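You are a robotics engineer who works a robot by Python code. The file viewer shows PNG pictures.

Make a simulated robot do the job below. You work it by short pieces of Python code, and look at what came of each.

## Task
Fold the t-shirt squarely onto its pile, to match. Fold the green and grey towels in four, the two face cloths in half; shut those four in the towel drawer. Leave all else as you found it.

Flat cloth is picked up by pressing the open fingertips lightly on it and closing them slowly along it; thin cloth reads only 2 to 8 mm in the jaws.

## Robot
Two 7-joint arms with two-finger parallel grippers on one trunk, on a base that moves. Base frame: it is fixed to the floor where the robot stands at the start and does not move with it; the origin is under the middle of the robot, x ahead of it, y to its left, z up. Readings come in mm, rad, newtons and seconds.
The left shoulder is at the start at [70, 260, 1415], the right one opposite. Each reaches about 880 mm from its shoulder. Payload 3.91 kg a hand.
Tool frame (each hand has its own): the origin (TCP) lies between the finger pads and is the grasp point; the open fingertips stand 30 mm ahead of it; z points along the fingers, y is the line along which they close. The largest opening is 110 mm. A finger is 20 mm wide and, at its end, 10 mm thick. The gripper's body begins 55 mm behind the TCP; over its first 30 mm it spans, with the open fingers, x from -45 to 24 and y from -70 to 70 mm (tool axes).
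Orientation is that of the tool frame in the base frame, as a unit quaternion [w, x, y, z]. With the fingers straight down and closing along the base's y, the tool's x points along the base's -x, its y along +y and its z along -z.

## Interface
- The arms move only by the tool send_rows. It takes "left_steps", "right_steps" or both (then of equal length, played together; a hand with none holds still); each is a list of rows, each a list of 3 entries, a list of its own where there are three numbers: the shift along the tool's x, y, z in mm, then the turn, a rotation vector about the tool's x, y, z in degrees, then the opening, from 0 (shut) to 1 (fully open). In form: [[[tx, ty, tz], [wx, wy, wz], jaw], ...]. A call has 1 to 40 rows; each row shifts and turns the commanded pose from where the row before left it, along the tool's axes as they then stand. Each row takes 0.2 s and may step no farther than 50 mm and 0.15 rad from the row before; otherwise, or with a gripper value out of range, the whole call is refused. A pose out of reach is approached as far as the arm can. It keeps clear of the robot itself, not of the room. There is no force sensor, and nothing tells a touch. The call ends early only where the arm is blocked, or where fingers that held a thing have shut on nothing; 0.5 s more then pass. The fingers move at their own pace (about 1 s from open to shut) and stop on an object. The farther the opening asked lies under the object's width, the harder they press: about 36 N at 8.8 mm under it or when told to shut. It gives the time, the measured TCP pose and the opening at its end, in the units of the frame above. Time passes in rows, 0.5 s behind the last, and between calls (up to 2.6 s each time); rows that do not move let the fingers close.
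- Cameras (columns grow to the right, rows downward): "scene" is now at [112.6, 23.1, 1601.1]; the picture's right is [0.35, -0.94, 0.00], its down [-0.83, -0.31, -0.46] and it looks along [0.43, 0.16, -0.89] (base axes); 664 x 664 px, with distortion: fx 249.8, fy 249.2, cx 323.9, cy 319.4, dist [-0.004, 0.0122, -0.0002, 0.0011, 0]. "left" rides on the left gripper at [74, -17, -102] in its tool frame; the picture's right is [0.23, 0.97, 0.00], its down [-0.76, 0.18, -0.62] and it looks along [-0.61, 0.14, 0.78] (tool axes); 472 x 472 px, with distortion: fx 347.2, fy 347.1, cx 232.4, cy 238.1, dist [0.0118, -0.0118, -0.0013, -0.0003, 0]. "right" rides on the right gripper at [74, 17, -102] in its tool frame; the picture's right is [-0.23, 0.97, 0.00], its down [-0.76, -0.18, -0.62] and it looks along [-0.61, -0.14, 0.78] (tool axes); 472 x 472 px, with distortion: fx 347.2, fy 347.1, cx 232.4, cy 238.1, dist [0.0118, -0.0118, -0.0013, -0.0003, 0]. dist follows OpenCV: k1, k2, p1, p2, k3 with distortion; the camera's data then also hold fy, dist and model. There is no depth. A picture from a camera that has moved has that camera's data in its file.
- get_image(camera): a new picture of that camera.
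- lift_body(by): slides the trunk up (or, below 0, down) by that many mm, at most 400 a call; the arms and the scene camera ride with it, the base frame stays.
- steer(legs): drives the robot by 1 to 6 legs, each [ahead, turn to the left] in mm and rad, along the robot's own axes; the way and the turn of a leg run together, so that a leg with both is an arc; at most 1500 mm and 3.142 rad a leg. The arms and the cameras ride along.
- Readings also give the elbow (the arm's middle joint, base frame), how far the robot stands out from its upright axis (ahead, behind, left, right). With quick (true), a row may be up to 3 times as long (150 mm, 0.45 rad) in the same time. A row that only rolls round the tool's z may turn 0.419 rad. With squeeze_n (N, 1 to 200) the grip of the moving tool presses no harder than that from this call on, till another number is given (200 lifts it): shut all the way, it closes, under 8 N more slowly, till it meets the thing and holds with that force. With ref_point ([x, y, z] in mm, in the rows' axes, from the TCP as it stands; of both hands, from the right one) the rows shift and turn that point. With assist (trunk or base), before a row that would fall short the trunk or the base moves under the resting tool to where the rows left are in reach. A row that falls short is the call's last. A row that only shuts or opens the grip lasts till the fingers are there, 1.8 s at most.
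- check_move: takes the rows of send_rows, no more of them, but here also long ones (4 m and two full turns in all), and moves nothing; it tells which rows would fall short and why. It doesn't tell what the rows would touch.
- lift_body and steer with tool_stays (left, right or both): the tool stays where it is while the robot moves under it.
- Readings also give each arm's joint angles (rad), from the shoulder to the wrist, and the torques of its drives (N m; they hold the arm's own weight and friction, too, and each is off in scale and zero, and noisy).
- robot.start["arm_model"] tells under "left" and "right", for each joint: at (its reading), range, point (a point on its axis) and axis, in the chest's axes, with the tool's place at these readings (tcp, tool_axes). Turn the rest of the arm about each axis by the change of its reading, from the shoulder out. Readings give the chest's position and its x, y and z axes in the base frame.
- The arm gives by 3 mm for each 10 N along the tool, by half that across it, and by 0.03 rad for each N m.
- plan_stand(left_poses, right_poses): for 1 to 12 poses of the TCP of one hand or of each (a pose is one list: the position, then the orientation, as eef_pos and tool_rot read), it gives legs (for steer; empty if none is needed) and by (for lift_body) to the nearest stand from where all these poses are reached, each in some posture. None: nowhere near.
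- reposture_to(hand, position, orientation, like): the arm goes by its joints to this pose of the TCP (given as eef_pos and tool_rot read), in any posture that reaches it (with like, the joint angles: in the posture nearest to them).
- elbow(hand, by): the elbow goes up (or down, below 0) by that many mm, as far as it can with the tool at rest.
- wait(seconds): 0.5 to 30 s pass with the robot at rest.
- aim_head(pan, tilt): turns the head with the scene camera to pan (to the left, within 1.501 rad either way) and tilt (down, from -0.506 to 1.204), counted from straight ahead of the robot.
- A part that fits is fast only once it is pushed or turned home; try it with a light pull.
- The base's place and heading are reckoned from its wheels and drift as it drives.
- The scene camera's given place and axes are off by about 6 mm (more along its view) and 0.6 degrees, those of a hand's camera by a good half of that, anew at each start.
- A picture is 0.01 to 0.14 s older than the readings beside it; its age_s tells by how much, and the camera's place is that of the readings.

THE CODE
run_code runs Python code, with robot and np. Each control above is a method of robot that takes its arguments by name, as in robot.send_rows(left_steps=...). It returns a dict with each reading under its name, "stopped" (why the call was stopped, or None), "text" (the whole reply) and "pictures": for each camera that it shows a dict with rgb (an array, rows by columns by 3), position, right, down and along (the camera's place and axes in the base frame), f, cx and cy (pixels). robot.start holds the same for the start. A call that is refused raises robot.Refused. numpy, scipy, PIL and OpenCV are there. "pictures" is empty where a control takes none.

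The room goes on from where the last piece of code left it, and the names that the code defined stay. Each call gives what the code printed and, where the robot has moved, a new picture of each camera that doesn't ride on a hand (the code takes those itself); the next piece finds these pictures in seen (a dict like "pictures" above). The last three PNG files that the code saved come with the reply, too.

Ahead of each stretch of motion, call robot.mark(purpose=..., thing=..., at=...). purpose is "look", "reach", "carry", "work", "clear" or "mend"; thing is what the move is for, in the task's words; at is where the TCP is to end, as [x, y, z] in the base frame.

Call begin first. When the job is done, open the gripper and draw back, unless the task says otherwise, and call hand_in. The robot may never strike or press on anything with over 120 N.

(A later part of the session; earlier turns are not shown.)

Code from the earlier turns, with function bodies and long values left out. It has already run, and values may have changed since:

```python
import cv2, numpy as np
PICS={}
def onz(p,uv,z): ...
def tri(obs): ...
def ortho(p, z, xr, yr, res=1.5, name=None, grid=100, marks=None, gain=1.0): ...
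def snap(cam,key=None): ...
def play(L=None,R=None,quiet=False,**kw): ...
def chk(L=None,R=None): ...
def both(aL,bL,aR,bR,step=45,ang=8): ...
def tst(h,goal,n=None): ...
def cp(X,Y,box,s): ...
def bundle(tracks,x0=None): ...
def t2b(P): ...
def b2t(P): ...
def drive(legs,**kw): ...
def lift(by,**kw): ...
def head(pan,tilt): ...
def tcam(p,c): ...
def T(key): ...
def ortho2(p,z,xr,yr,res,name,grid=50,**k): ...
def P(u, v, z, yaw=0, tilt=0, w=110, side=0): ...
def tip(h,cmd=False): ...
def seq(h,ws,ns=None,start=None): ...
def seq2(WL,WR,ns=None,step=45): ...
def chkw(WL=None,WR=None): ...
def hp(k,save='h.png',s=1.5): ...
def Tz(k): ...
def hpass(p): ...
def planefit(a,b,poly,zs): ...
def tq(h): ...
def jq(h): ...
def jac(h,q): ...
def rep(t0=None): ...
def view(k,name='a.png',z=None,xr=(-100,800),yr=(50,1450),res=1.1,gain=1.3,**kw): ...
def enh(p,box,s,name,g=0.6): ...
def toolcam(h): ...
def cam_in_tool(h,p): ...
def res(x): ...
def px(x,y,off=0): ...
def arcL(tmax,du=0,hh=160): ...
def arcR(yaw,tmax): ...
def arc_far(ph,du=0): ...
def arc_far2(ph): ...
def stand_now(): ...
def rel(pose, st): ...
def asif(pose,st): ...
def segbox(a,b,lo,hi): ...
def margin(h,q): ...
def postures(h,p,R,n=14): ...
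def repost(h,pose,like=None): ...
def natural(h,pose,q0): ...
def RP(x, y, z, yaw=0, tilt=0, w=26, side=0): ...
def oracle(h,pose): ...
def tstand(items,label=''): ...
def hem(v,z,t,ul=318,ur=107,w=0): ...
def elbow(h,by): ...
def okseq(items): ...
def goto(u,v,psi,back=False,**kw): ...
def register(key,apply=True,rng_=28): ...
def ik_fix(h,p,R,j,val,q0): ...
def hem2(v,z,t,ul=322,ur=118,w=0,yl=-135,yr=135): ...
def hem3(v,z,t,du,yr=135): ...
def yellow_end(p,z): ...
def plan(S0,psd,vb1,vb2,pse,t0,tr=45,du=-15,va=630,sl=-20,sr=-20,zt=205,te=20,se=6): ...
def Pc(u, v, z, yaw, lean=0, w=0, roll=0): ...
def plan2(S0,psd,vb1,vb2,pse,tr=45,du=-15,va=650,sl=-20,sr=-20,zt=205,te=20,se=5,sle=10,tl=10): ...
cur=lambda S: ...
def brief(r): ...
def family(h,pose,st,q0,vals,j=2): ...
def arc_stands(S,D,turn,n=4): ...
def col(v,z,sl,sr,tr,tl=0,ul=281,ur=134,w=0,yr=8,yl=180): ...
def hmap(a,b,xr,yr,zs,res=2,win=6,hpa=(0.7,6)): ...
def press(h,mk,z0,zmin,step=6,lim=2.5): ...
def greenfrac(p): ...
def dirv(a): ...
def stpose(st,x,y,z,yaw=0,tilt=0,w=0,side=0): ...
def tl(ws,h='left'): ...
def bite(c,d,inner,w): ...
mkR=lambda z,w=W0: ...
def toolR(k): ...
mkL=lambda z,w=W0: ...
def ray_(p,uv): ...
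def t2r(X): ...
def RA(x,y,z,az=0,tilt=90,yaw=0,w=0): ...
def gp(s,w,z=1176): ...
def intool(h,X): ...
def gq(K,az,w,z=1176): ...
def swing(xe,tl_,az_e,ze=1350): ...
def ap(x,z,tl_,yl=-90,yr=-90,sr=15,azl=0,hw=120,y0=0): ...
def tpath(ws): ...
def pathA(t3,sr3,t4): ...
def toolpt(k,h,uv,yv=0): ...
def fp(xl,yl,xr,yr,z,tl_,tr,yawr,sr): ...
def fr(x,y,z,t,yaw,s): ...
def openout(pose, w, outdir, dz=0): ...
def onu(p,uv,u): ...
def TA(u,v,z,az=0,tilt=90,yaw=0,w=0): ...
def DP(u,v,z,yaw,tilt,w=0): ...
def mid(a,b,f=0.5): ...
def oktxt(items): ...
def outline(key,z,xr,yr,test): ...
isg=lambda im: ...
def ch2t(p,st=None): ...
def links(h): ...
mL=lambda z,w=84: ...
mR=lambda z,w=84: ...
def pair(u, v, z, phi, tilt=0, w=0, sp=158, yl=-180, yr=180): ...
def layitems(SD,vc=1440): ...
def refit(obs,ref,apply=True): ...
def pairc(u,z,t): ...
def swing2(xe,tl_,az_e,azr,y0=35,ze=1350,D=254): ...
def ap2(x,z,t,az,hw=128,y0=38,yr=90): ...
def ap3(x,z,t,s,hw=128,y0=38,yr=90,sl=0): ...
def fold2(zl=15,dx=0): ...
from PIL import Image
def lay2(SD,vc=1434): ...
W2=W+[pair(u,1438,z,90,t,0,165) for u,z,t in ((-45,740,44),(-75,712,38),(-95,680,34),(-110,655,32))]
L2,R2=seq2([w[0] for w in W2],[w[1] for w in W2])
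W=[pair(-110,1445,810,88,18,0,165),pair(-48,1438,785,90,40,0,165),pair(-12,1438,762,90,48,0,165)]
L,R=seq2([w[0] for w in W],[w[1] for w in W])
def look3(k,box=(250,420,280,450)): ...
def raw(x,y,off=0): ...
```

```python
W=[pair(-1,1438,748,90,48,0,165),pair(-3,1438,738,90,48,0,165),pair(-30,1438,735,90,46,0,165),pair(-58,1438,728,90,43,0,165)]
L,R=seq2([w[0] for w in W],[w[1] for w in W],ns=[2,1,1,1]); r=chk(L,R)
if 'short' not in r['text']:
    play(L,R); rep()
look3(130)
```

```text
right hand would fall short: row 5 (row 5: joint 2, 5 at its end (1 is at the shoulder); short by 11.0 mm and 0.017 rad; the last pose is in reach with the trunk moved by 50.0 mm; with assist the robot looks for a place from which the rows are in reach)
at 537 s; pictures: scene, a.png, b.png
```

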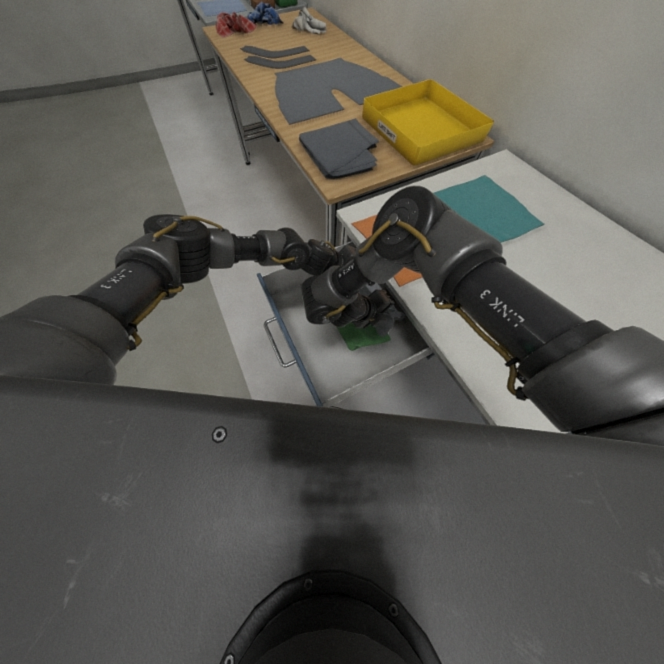

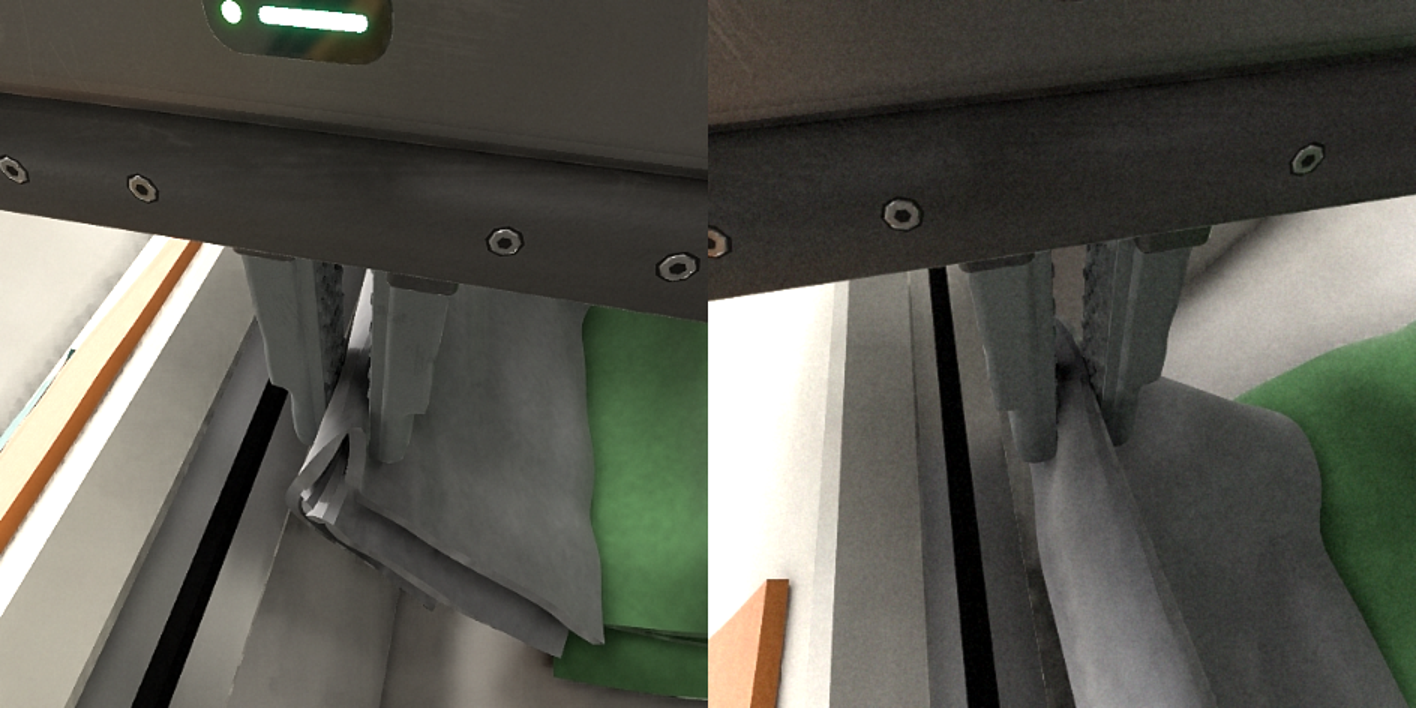

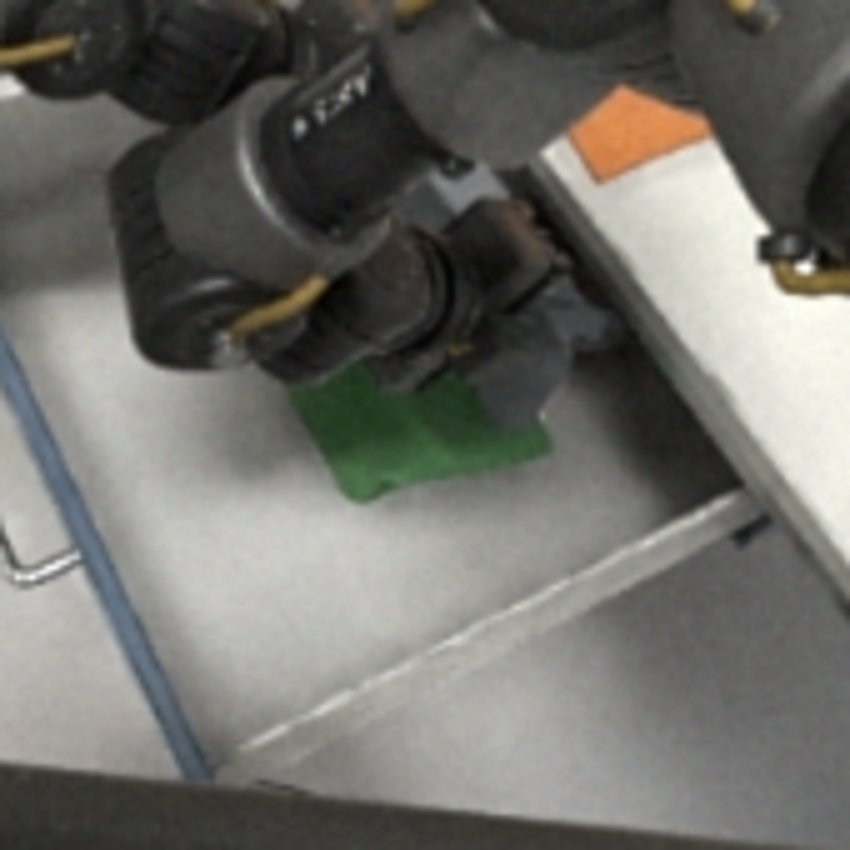

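```python
def PW(pts,vc=1438,sp=165):
    W=[pair(p[0],vc,p[1],90,p[2],p[3] if len(p)>3 else 0,sp) for p in pts]; return [w[0] for w in W],[w[1] for w in W]
pts=[(-1,748,47),(-3,738,46),(-30,735,42),(-58,728,38),(-88,708,34),(-110,680,31),(-122,652,29)]
L,R=seq2(*PW(pts),ns=[2,1,1,1,1,1,1]); r=chk(L,R)
if 'short' not in r['text']:
    play(L[:5],R[:5]); rep()
    look3(130)
```

```text
every row is in reach
t=538.4 stopped=None
 left: pos [563.6, 362.4, 750.5] err [-0.1, -0.0, -1.1] w 9.7 elbow [207.0, 474.0, 1069.0] q [1.164, 0.23, -1.848, 1.239, -0.408, -0.192, -0.173]
 right: pos [518.2, 204.2, 751.3] err [0.4, 0.2, -0.3] w 9.7 elbow [482.0, 159.0, 1138.0] q [1.386, -0.387, -2.482, 1.386, -1.367, -0.206, -0.209]
 base [120.0, -38.8, 0.738] chest z 1225.6 out [640.0, 280.0, 400.0, 340.0]
 ** left joints allow a turn about the tool's z of : [3.316, -4.712]
 ** right joints allow a turn about the tool's z of : [3.142, -2.793]
left cmd [ -58.  1520.5  728. ] err [ 0.  -0.  -1.1] w 9.7 tq [26.69  0.55  7.34 -0.57  1.31 -0.57  0.04]
right cmd [ -58.  1355.5  728. ] err [ 0.4  0.6 -0.3] w 9.7 tq [23.97 -1.59  4.71  1.11 -1.26  0.28 -0.04]
at 539 s; pictures: scene, a.png, b.png
```

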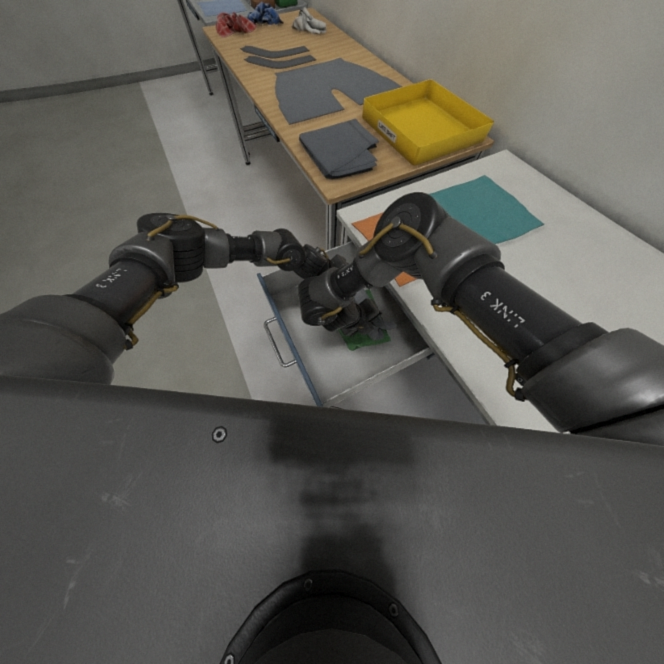

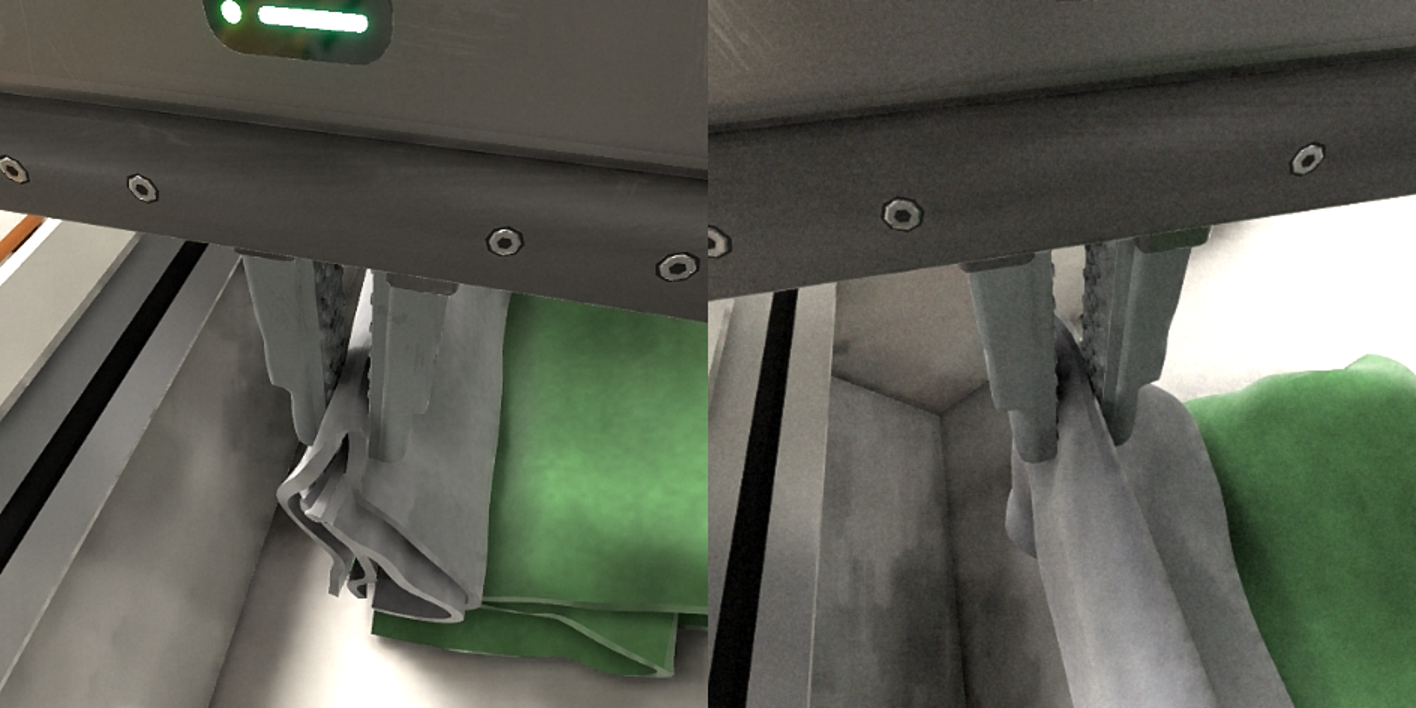

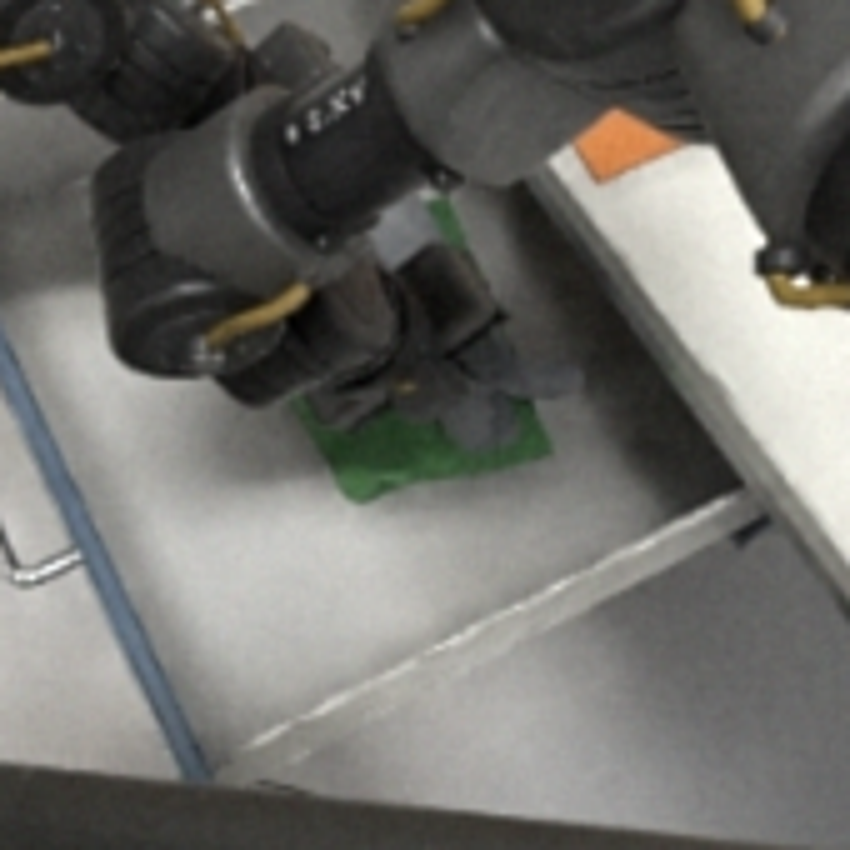

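```python
for z in (640,630,622):
    print(z,'L corner',onz(T('l130'),[raw(478,605),raw(500,350)],z).round(0).tolist(),'R corner',onz(T('r130'),[raw(1185,400,708),raw(1228,520,708)],z).round(0).tolist())
pts=[(-90,710,34),(-112,686,31)]
L,R=seq2(*PW(pts),ns=[1,1]); r=chk(L,R)
if 'short' not in r['text']:
    play(L,R); rep()
    look3(131)
```

```text
640 L corner [[-53.0, 1543.0, 640.0], [-54.0, 1422.0, 640.0]] R corner [[-70.0, 1320.0, 640.0], [-67.0, 1373.0, 640.0]]
630 L corner [[-48.0, 1540.0, 630.0], [-48.0, 1412.0, 630.0]] R corner [[-67.0, 1315.0, 630.0], [-64.0, 1371.0, 630.0]]
622 L corner [[-43.0, 1538.0, 622.0], [-44.0, 1404.0, 622.0]] R corner [[-65.0, 1311.0, 622.0], [-62.0, 1368.0, 622.0]]
every row is in reach
t=539.8 stopped=None
 left: pos [515.3, 376.1, 711.4] err [0.6, -0.5, -0.3] w 9.7 elbow [192.0, 481.0, 1061.0] q [1.14, 0.272, -1.895, 1.26, -0.463, -0.206, -0.171]
 right: pos [469.4, 217.6, 711.7] err [0.6, -0.5, -0.0] w 9.7 elbow [473.0, 149.0, 1095.0] q [1.246, -0.375, -2.354, 1.248, -1.379, -0.298, -0.319]
 base [120.1, -38.8, 0.738] chest z 1225.8 out [620.0, 280.0, 410.0, 330.0]
 ** left joints allow a turn about the tool's z of : [3.316, -4.712]
 ** right joints allow a turn about the tool's z of : [3.316, -2.618]
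left cmd [-112.  1520.5  686. ] err [ 0.9 -0.4 -0.2] w 9.7 tq [25.24  1.17  6.57 -0.77  1.11 -0.69 -0.04]
right cmd [-112.  1355.5  686. ] err [ 0.9 -0.2  0.1] w 9.7 tq [21.79 -2.95  5.63  1.59 -1.11  0.34  0.  ]
at 540 s; pictures: scene, a.png, b.png
```

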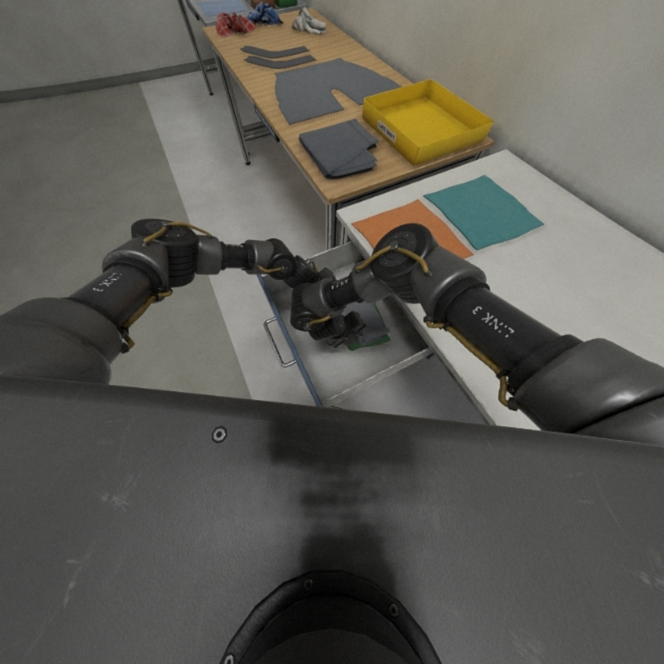

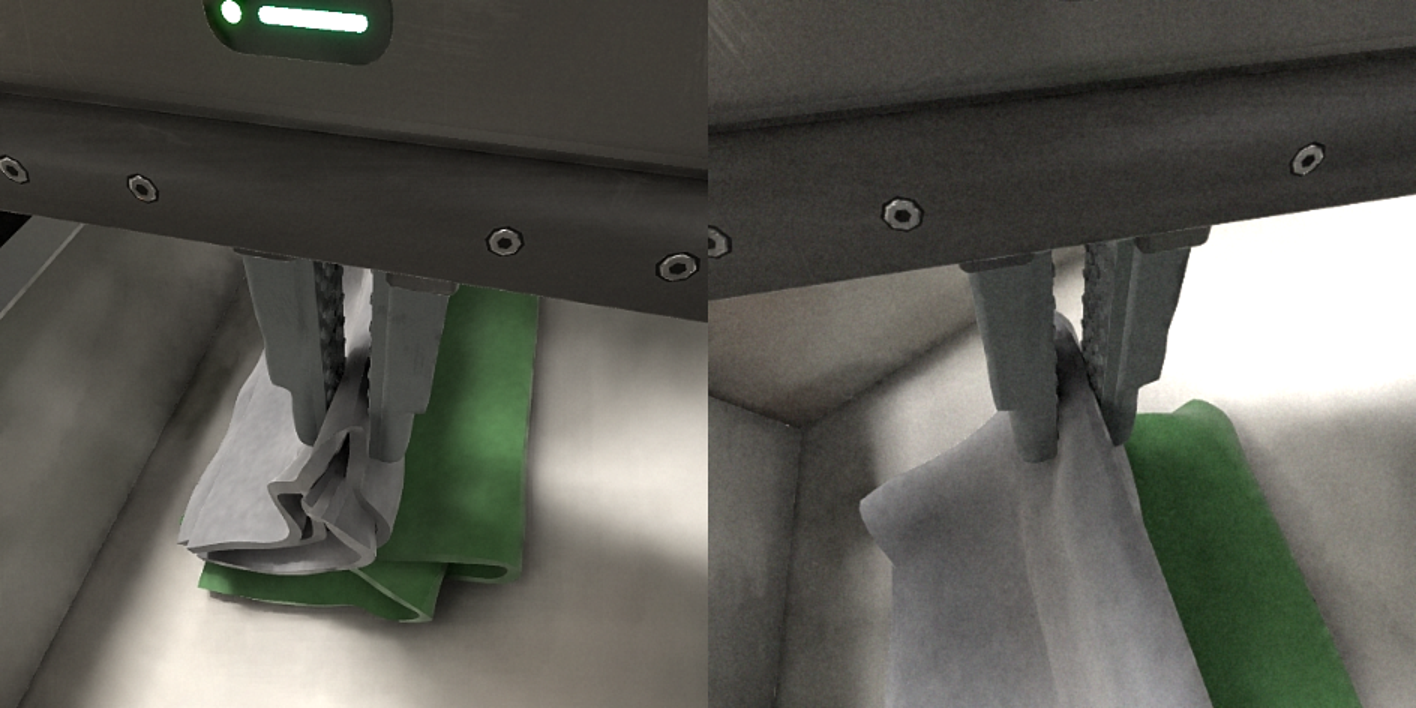

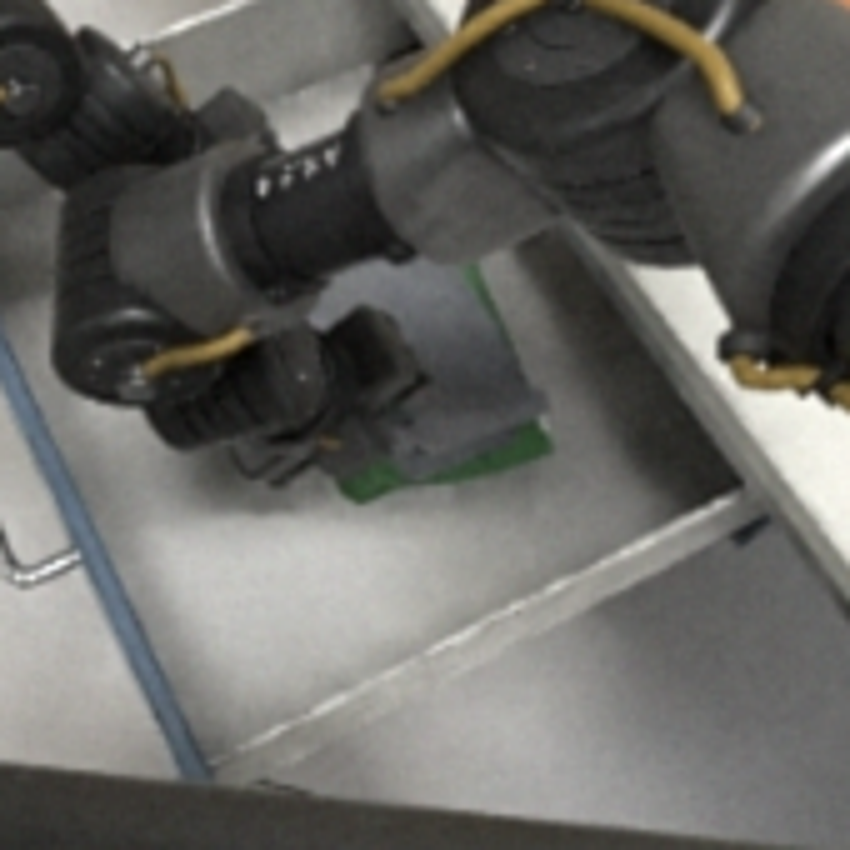

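```python
def zoom(key,box,name,flip=True,s=5,g=0.75,k=1.3):
    im=PICS[key]['rgb']; im=im[::-1,::-1] if flip else im
    c=im[box[0]:box[1],box[2]:box[3]].astype(float); c=np.clip((c/255)**g*255*k,0,255).astype(np.uint8)
    Image.fromarray(c).resize((c.shape[1]*s,c.shape[0]*s),Image.BICUBIC).save(name)
zoom('l131',(260,430,100,370),'a.png',s=4,g=1.0,k=1.5)
zoom('s131',(295,360,330,400),'b.png',flip=False,s=12,g=0.9,k=1.8)
for z in (645,635,625):
    print(z,onz(T('l131'),[raw(178,545),raw(190,552),raw(197,560),raw(375,562)],z).round(0).tolist(), onz(T('r131'),[raw(862,505,708),raw(895,565,708),raw(890,700,708)],z).round(0).tolist())
```

```text
645 [[0.0, 1542.0, 645.0], [-9.0, 1545.0, 645.0], [-16.0, 1548.0, 645.0], [-101.0, 1546.0, 645.0]] [[12.0, 1319.0, 645.0], [-8.0, 1353.0, 645.0], [-4.0, 1398.0, 645.0]]
635 [[14.0, 1539.0, 635.0], [4.0, 1541.0, 635.0], [-3.0, 1545.0, 635.0], [-94.0, 1542.0, 635.0]] [[23.0, 1313.0, 635.0], [2.0, 1348.0, 635.0], [6.0, 1397.0, 635.0]]
625 [[27.0, 1535.0, 625.0], [16.0, 1538.0, 625.0], [9.0, 1541.0, 625.0], [-87.0, 1539.0, 625.0]] [[34.0, 1306.0, 625.0], [12.0, 1343.0, 625.0], [16.0, 1395.0, 625.0]]
at 540 s; pictures: a.png, b.png
```

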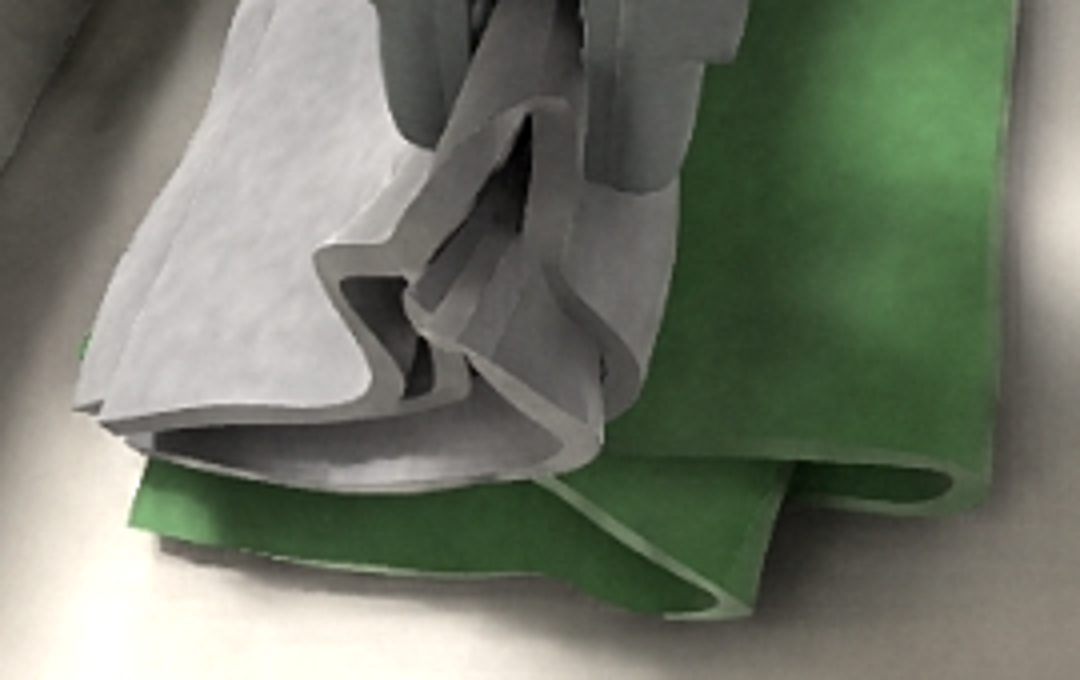

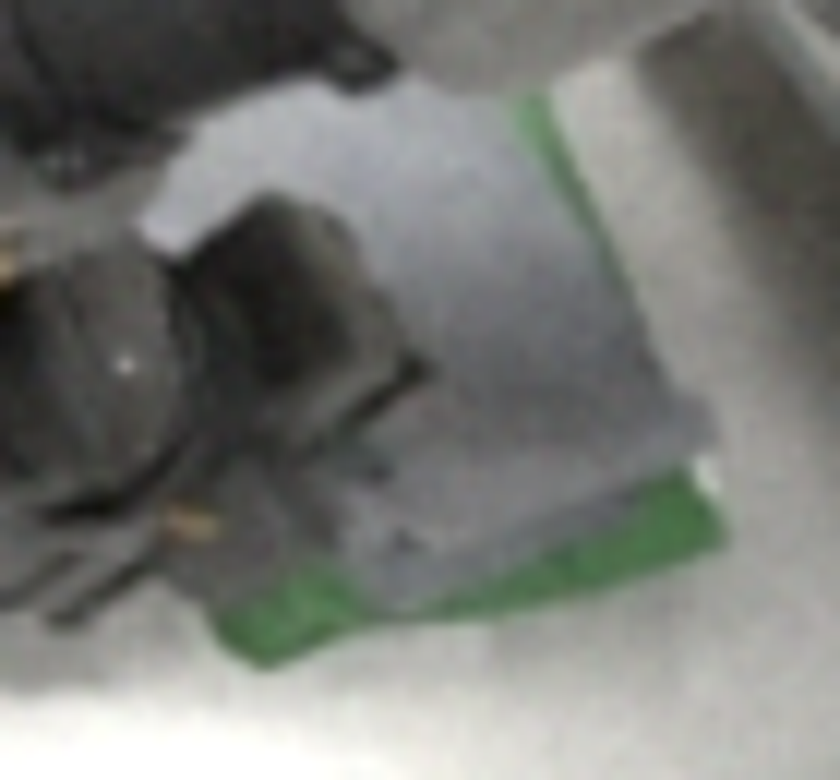

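```python
pts=[(-126,668,30),(-135,648,29)]
L,R=seq2(*PW(pts),ns=[2,2]); r=chk(L,R)
if 'short' not in r['text']:
    play(L,R); rep()
    look3(132)
```

```text
every row is in reach
t=541.1 stopped=None
 left: pos [493.5, 382.4, 673.8] err [-0.0, -0.4, -0.4] w 9.7 elbow [187.0, 474.0, 1045.0] q [1.094, 0.265, -1.948, 1.194, -0.421, -0.178, -0.195]
 right: pos [447.8, 224.3, 674.2] err [0.2, 0.0, -0.0] w 9.7 elbow [453.0, 138.0, 1056.0] q [1.114, -0.389, -2.314, 1.063, -1.36, -0.377, -0.447]
 base [120.0, -38.8, 0.738] chest z 1225.9 out [610.0, 280.0, 410.0, 330.0]
 ** left joints allow a turn about the tool's z of : [3.142, -4.887]
 ** right joints allow a turn about the tool's z of : [3.491, 0.0]
left cmd [-135.  1520.5  648. ] err [ 0.3 -0.4 -0.3] w 9.7 tq [24.49  1.02  5.99 -0.9   0.92 -0.66  0.02]
right cmd [-135.  1355.5  648. ] err [0.5 0.2 0.1] w 9.7 tq [21.07 -3.89  5.35  1.52 -0.93  0.24  0.03]
at 541 s; pictures: scene, a.png, b.png
```

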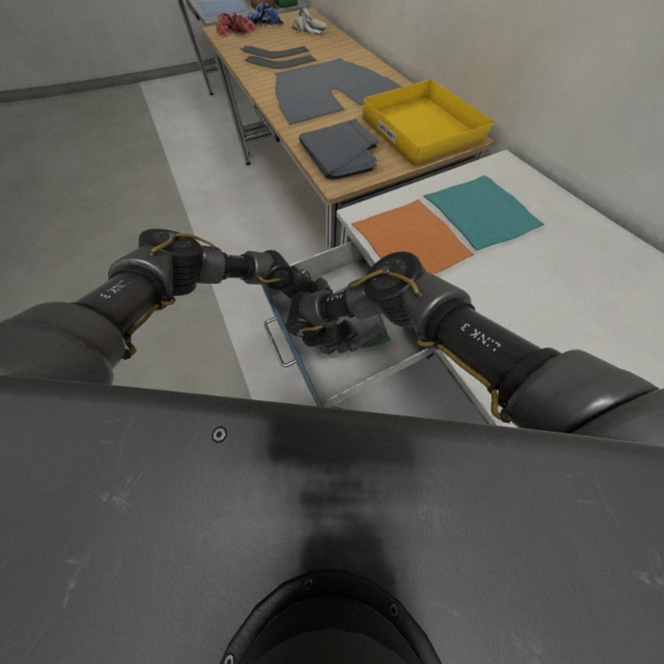

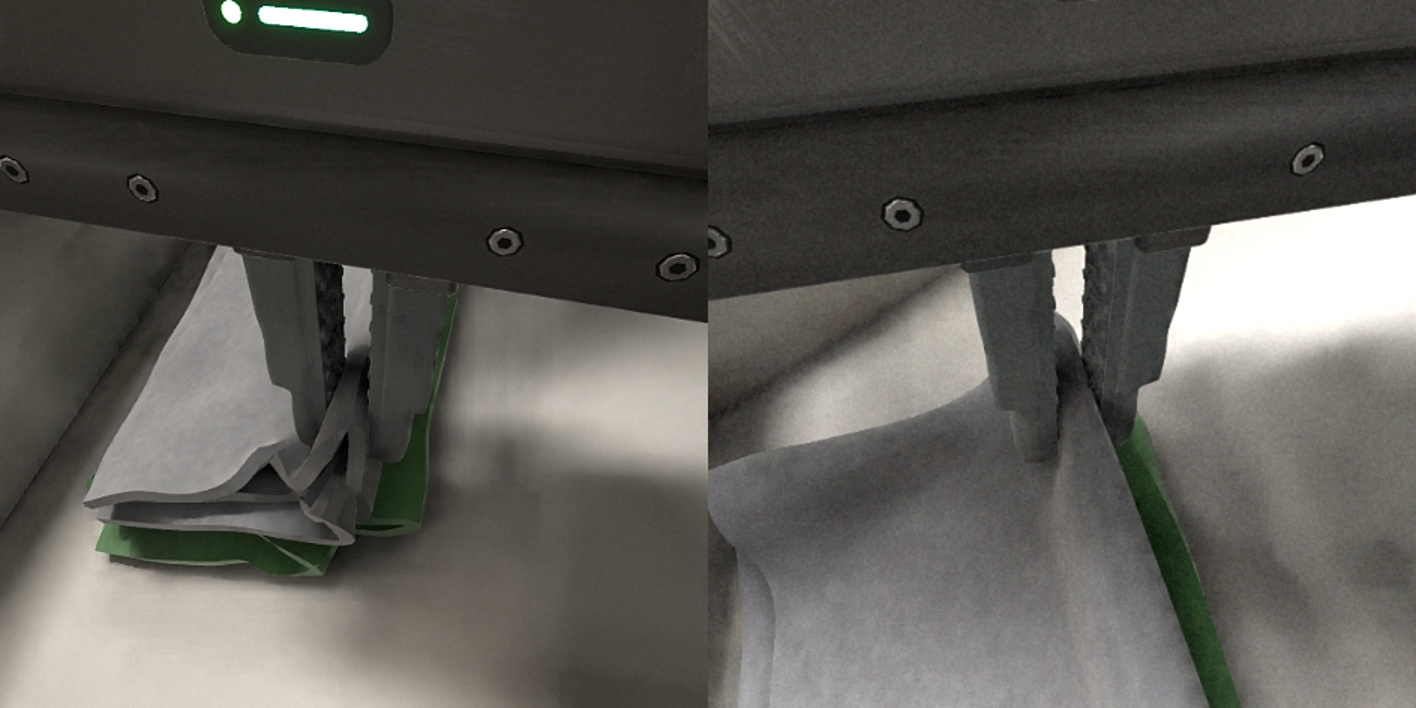

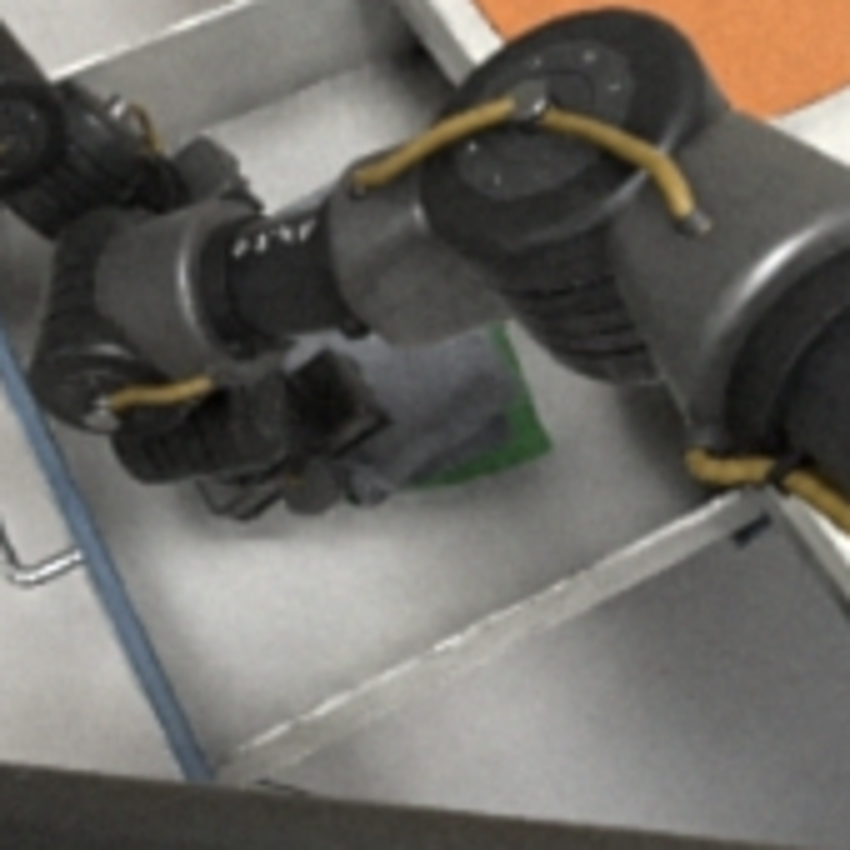

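```python
zoom('l132',(250,400,45,300),'a.png',s=5,g=1.0,k=1.5)
zoom('r132',(180,472,0,360),'b.png',s=3,g=1.0,k=1.5)
for z in (645,635):
    print(z,onz(T('l132'),[raw(85,500),raw(100,508),raw(98,520),raw(352,540)],z).round(0).tolist(), onz(T('r132'),[raw(740,555,708),raw(775,640,708),raw(742,640,708)],z).round(0).tolist())
```

```text
645 [[-13.0, 1542.0, 645.0], [-26.0, 1546.0, 645.0], [-29.0, 1550.0, 645.0], [-141.0, 1554.0, 645.0]] [[5.0, 1343.0, 645.0], [-20.0, 1379.0, 645.0], [-3.0, 1375.0, 645.0]]
635 [[5.0, 1537.0, 635.0], [-9.0, 1541.0, 635.0], [-12.0, 1546.0, 635.0], [-134.0, 1550.0, 635.0]] [[21.0, 1337.0, 635.0], [-6.0, 1375.0, 635.0], [12.0, 1370.0, 635.0]]
at 541 s; pictures: a.png, b.png
```

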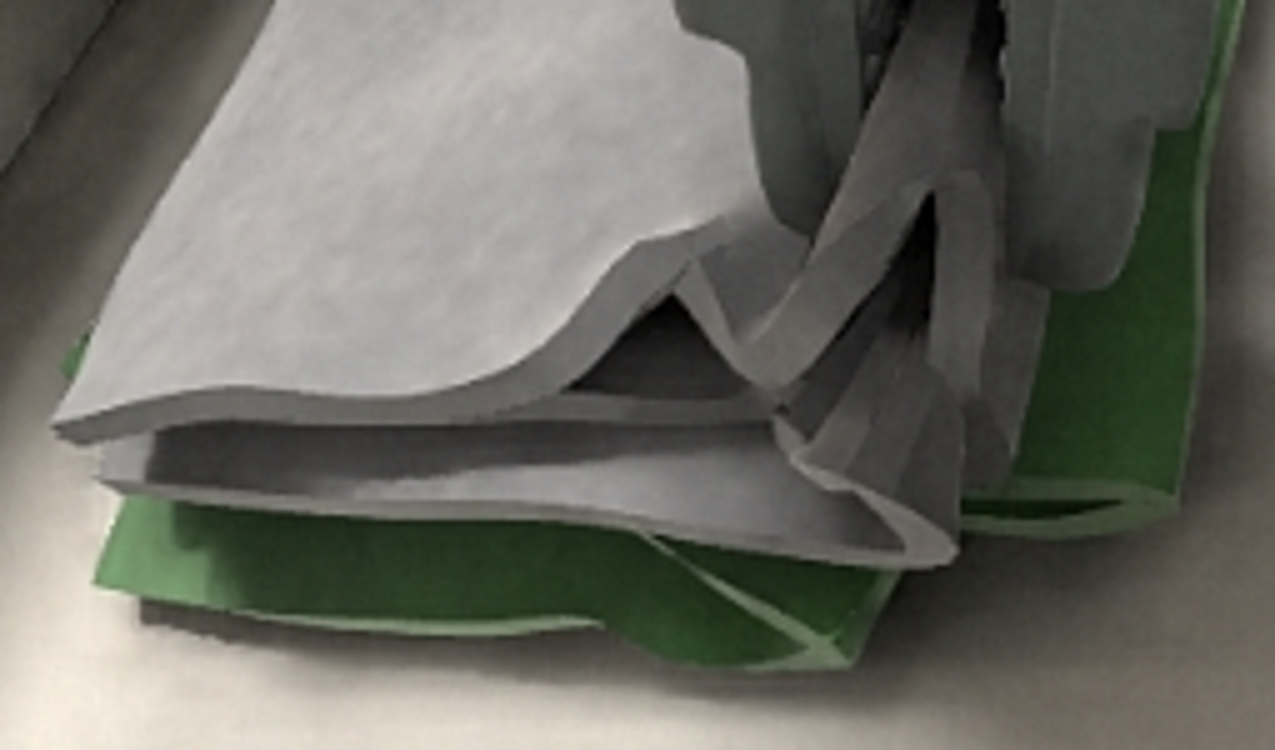

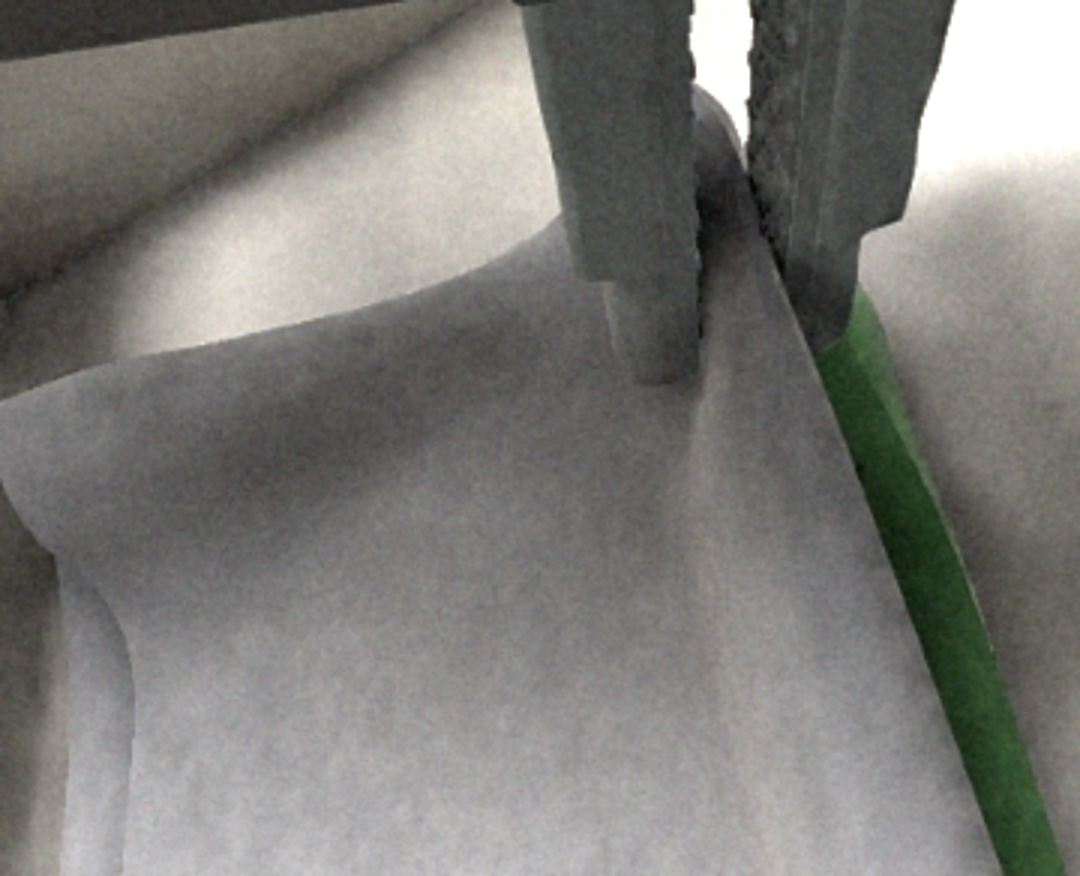

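```python
robot.mark(purpose='clear',thing='grey towel',at=list(pair(-160,1438,790,90,8,58,165)[0][0]))
pts=[(-141,645,27,0),(-144,643,24,14),(-154,644,19,36),(-164,652,14,58),(-165,700,10,60),(-160,770,6,60)]
L,R=seq2(*PW(pts),ns=[1,3,3,2,2,2]); r=chk(L,R)
if 'short' not in r['text']:
    play(L,R); rep()
    look3(133)
```

```text
every row is in reach
t=544.4 stopped=None
 left: pos [480.6, 387.7, 798.8] err [0.1, 1.1, -1.0] w 60.8 elbow [252.0, 471.0, 1154.0] q [1.408, 0.143, -1.904, 1.314, -1.086, -0.086, 0.159]
 right: pos [434.3, 228.5, 799.8] err [-0.2, 0.4, -0.0] w 58.3 elbow [576.0, 111.0, 1168.0] q [1.456, -0.091, -2.039, 1.684, -1.229, -0.202, -0.342]
 base [120.0, -38.8, 0.738] chest z 1225.1 out [630.0, 280.0, 360.0, 320.0]
 ** left joints allow a turn about the tool's z of : [3.491, -2.967]
 ** right joints allow a turn about the tool's z of : [3.316, -2.793]
left cmd [-160.  1520.5  770. ] err [-0.2  1.2 -1. ] w 60.8 tq [25.56 -1.15  6.78 -0.54  0.41 -0.12 -0.01]
right cmd [-160.  1355.5  770. ] err [-0.3  0.4 -0. ] w 58.3 tq [25.49 -1.12  8.03  1.09 -0.36  0.02 -0.06]
at 544 s; pictures: scene, a.png, b.png
```

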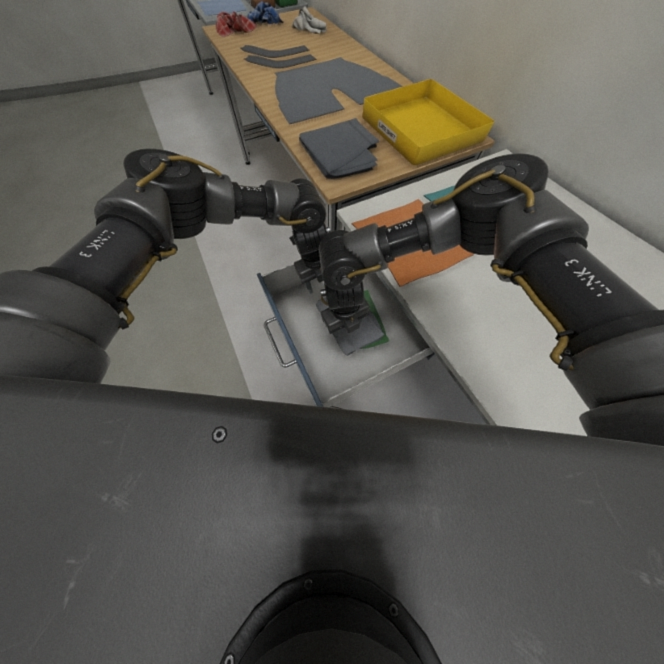

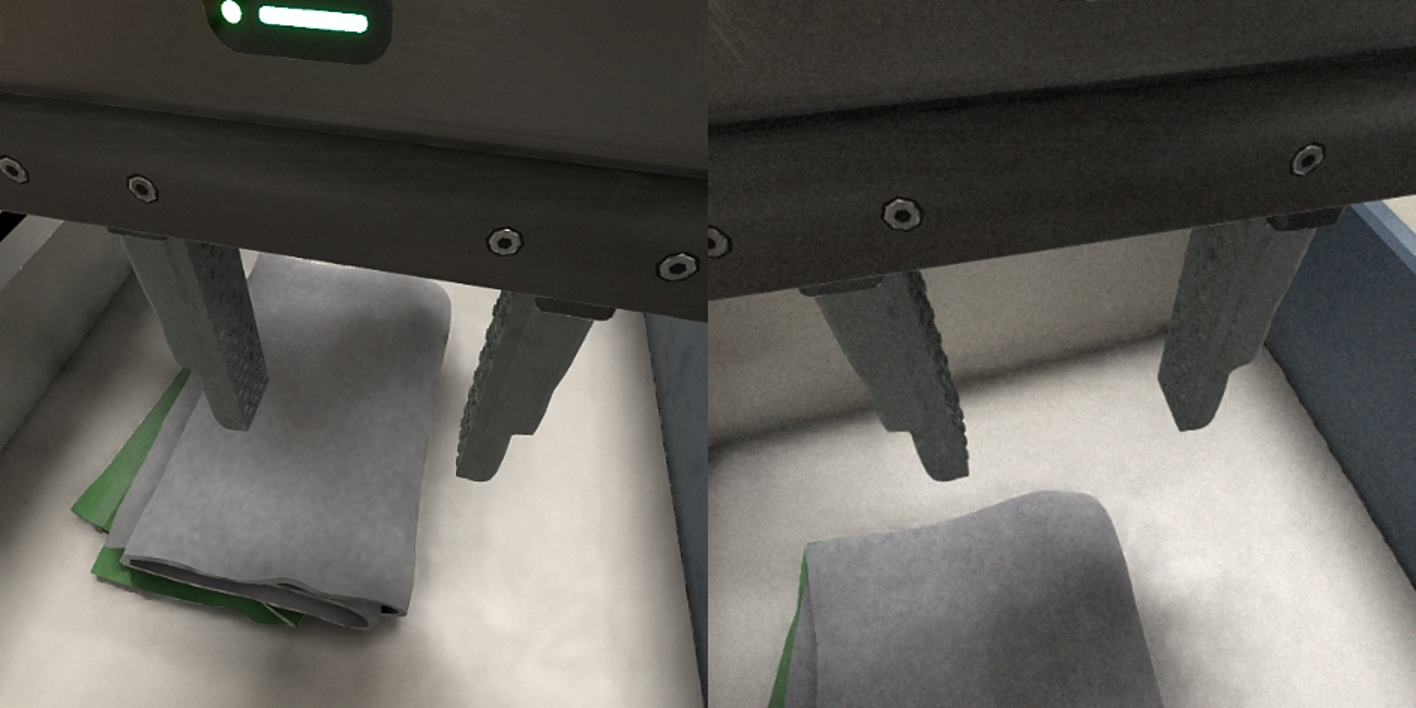

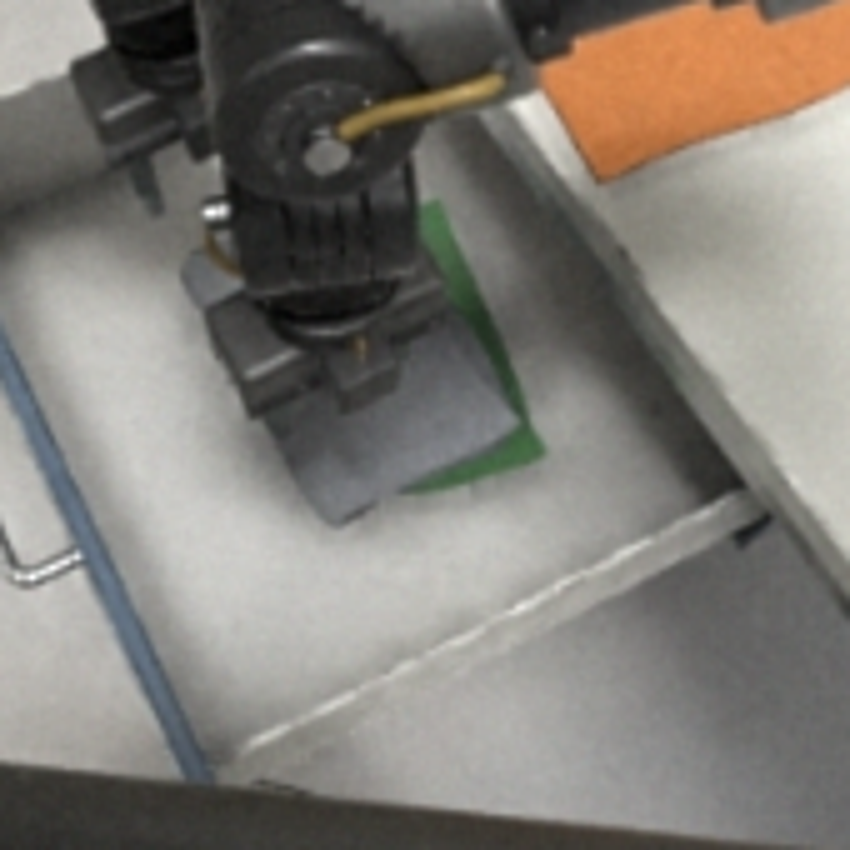

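```python
print(tri([(T('r133'),raw(808,543,708)),(T('s133'),(280+520/5,250+422/5))]))
print(tri([(T('r133'),raw(1095,497,708)),(T('s133'),(280+335/5,250+522/5))]))
print(tri([(T('l133'),raw(448,300)),(T('s133'),(280+335/5,250+522/5))]))
for z in (650,640,630):
    print(z,onz(T('l133'),[raw(124,557),raw(104,546),raw(410,605),raw(375,625),raw(70,511),raw(91,572)],z).round(0).tolist())
ortho(T('l133'),640,(-330,100),(1200,1700),res=0.6,name='a.png',grid=50,gain=1.3);
```

```text
(array([ -31.51 , 1323.22 ,  663.438]), [[4.3, -1.0], [-0.6, 0.5]])
(array([-167.331, 1324.796,  637.25 ]), [[6.1, 1.0], [-1.5, 0.1]])
(array([-164.523, 1325.518,  629.045]), [[3.1, 1.0], [-1.0, 0.4]])
650 [[-35.0, 1547.0, 650.0], [-21.0, 1544.0, 650.0], [-177.0, 1539.0, 650.0], [-163.0, 1550.0, 650.0], [8.0, 1531.0, 650.0], [-22.0, 1557.0, 650.0]]
640 [[-28.0, 1545.0, 640.0], [-14.0, 1542.0, 640.0], [-176.0, 1537.0, 640.0], [-162.0, 1549.0, 640.0], [16.0, 1528.0, 640.0], [-15.0, 1555.0, 640.0]]
630 [[-22.0, 1543.0, 630.0], [-8.0, 1540.0, 630.0], [-176.0, 1535.0, 630.0], [-161.0, 1547.0, 630.0], [24.0, 1525.0, 630.0], [-8.0, 1553.0, 630.0]]
at 544 s; pictures: a.png
```

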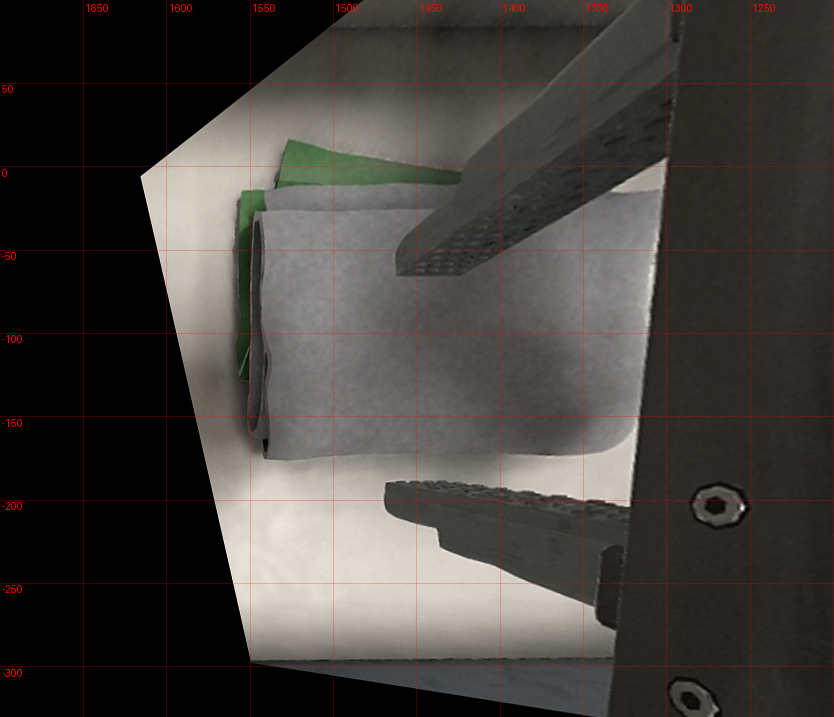

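```python
ks=[k for k in PICS if k[1:].isdigit() and int(k[1:])>=100]; print(ks)
for k in ks:
    if k[0] in 'lr':
        p=T(k); im=PICS[k]['rgb'].astype(int); g=((im[...,1]>im[...,0]+12)&(im[...,1]>im[...,2]+12)).mean()
        if g>0.02: print(k,p['position'].round(0),round(g,2))
zoom('l128',(250,460,90,300),'a.png',s=4,g=1.0,k=1.7)
zoom('l133',(330,440,30,290),'b.png',s=5,g=1.0,k=1.5)
```

```text
['l100', 'r100', 's100', 'l101', 'r101', 'l102', 'r102', 'l103', 'r103', 'l104', 'r104', 'l105', 'r105', 's105', 'l106', 'r106', 'l107', 'r107', 's108', 'l109', 'r109', 's109', 'r110', 'r111', 's112', 'r112', 's113', 'l114', 's114', 'l115', 's115', 'l116', 'l117', 'l118', 'r118', 's118', 's119', 'l120', 'r120', 's120', 'l121', 'r121', 's121', 'l122', 'r122', 's122', 'l123', 'r123', 'l124', 'r124', 's124', 'l125', 'r125', 's125', 'l126', 'r126', 's126', 'l127', 'r127', 's127', 's128', 'l128', 'r128', 'l129', 'r129', 's129', 'l130', 'r130', 's130', 'l131', 'r131', 's131', 'l132', 'r132', 's132', 'l133', 'r133', 's133']
l100 [-178. 1594.  786.] 0.05
r100 [-151. 1432.  804.] 0.07
l101 [-127. 1594.  825.] 0.08
r101 [-102. 1432.  847.] 0.16
l102 [-208. 1594.  788.] 0.05
r102 [-179. 1432.  801.] 0.09
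l103 [-194. 1593.  733.] 0.06
r103 [-167. 1431.  746.] 0.18
l104 [-250. 1594.  747.] 0.07
r104 [-220. 1432.  757.] 0.19
l105 [-205. 1595.  897.] 0.16
r105 [-172. 1433.  900.] 0.15
l106 [-180. 1583.  732.] 0.14
r106 [-152. 1427.  746.] 0.34
l107 [-184. 1583.  908.] 0.14
r107 [-151. 1428.  910.] 0.11
l128 [-146. 1626. 1142.] 0.04
r128 [-129. 1457. 1135.] 0.03
l129 [-125. 1597.  839.] 0.09
r129 [-100. 1429.  862.] 0.06
l130 [-156. 1598.  822.] 0.16
r130 [-128. 1429.  840.] 0.12
l131 [-198. 1598.  792.] 0.07
r131 [-168. 1428.  806.] 0.08
at 544 s; pictures: a.png, b.png
```

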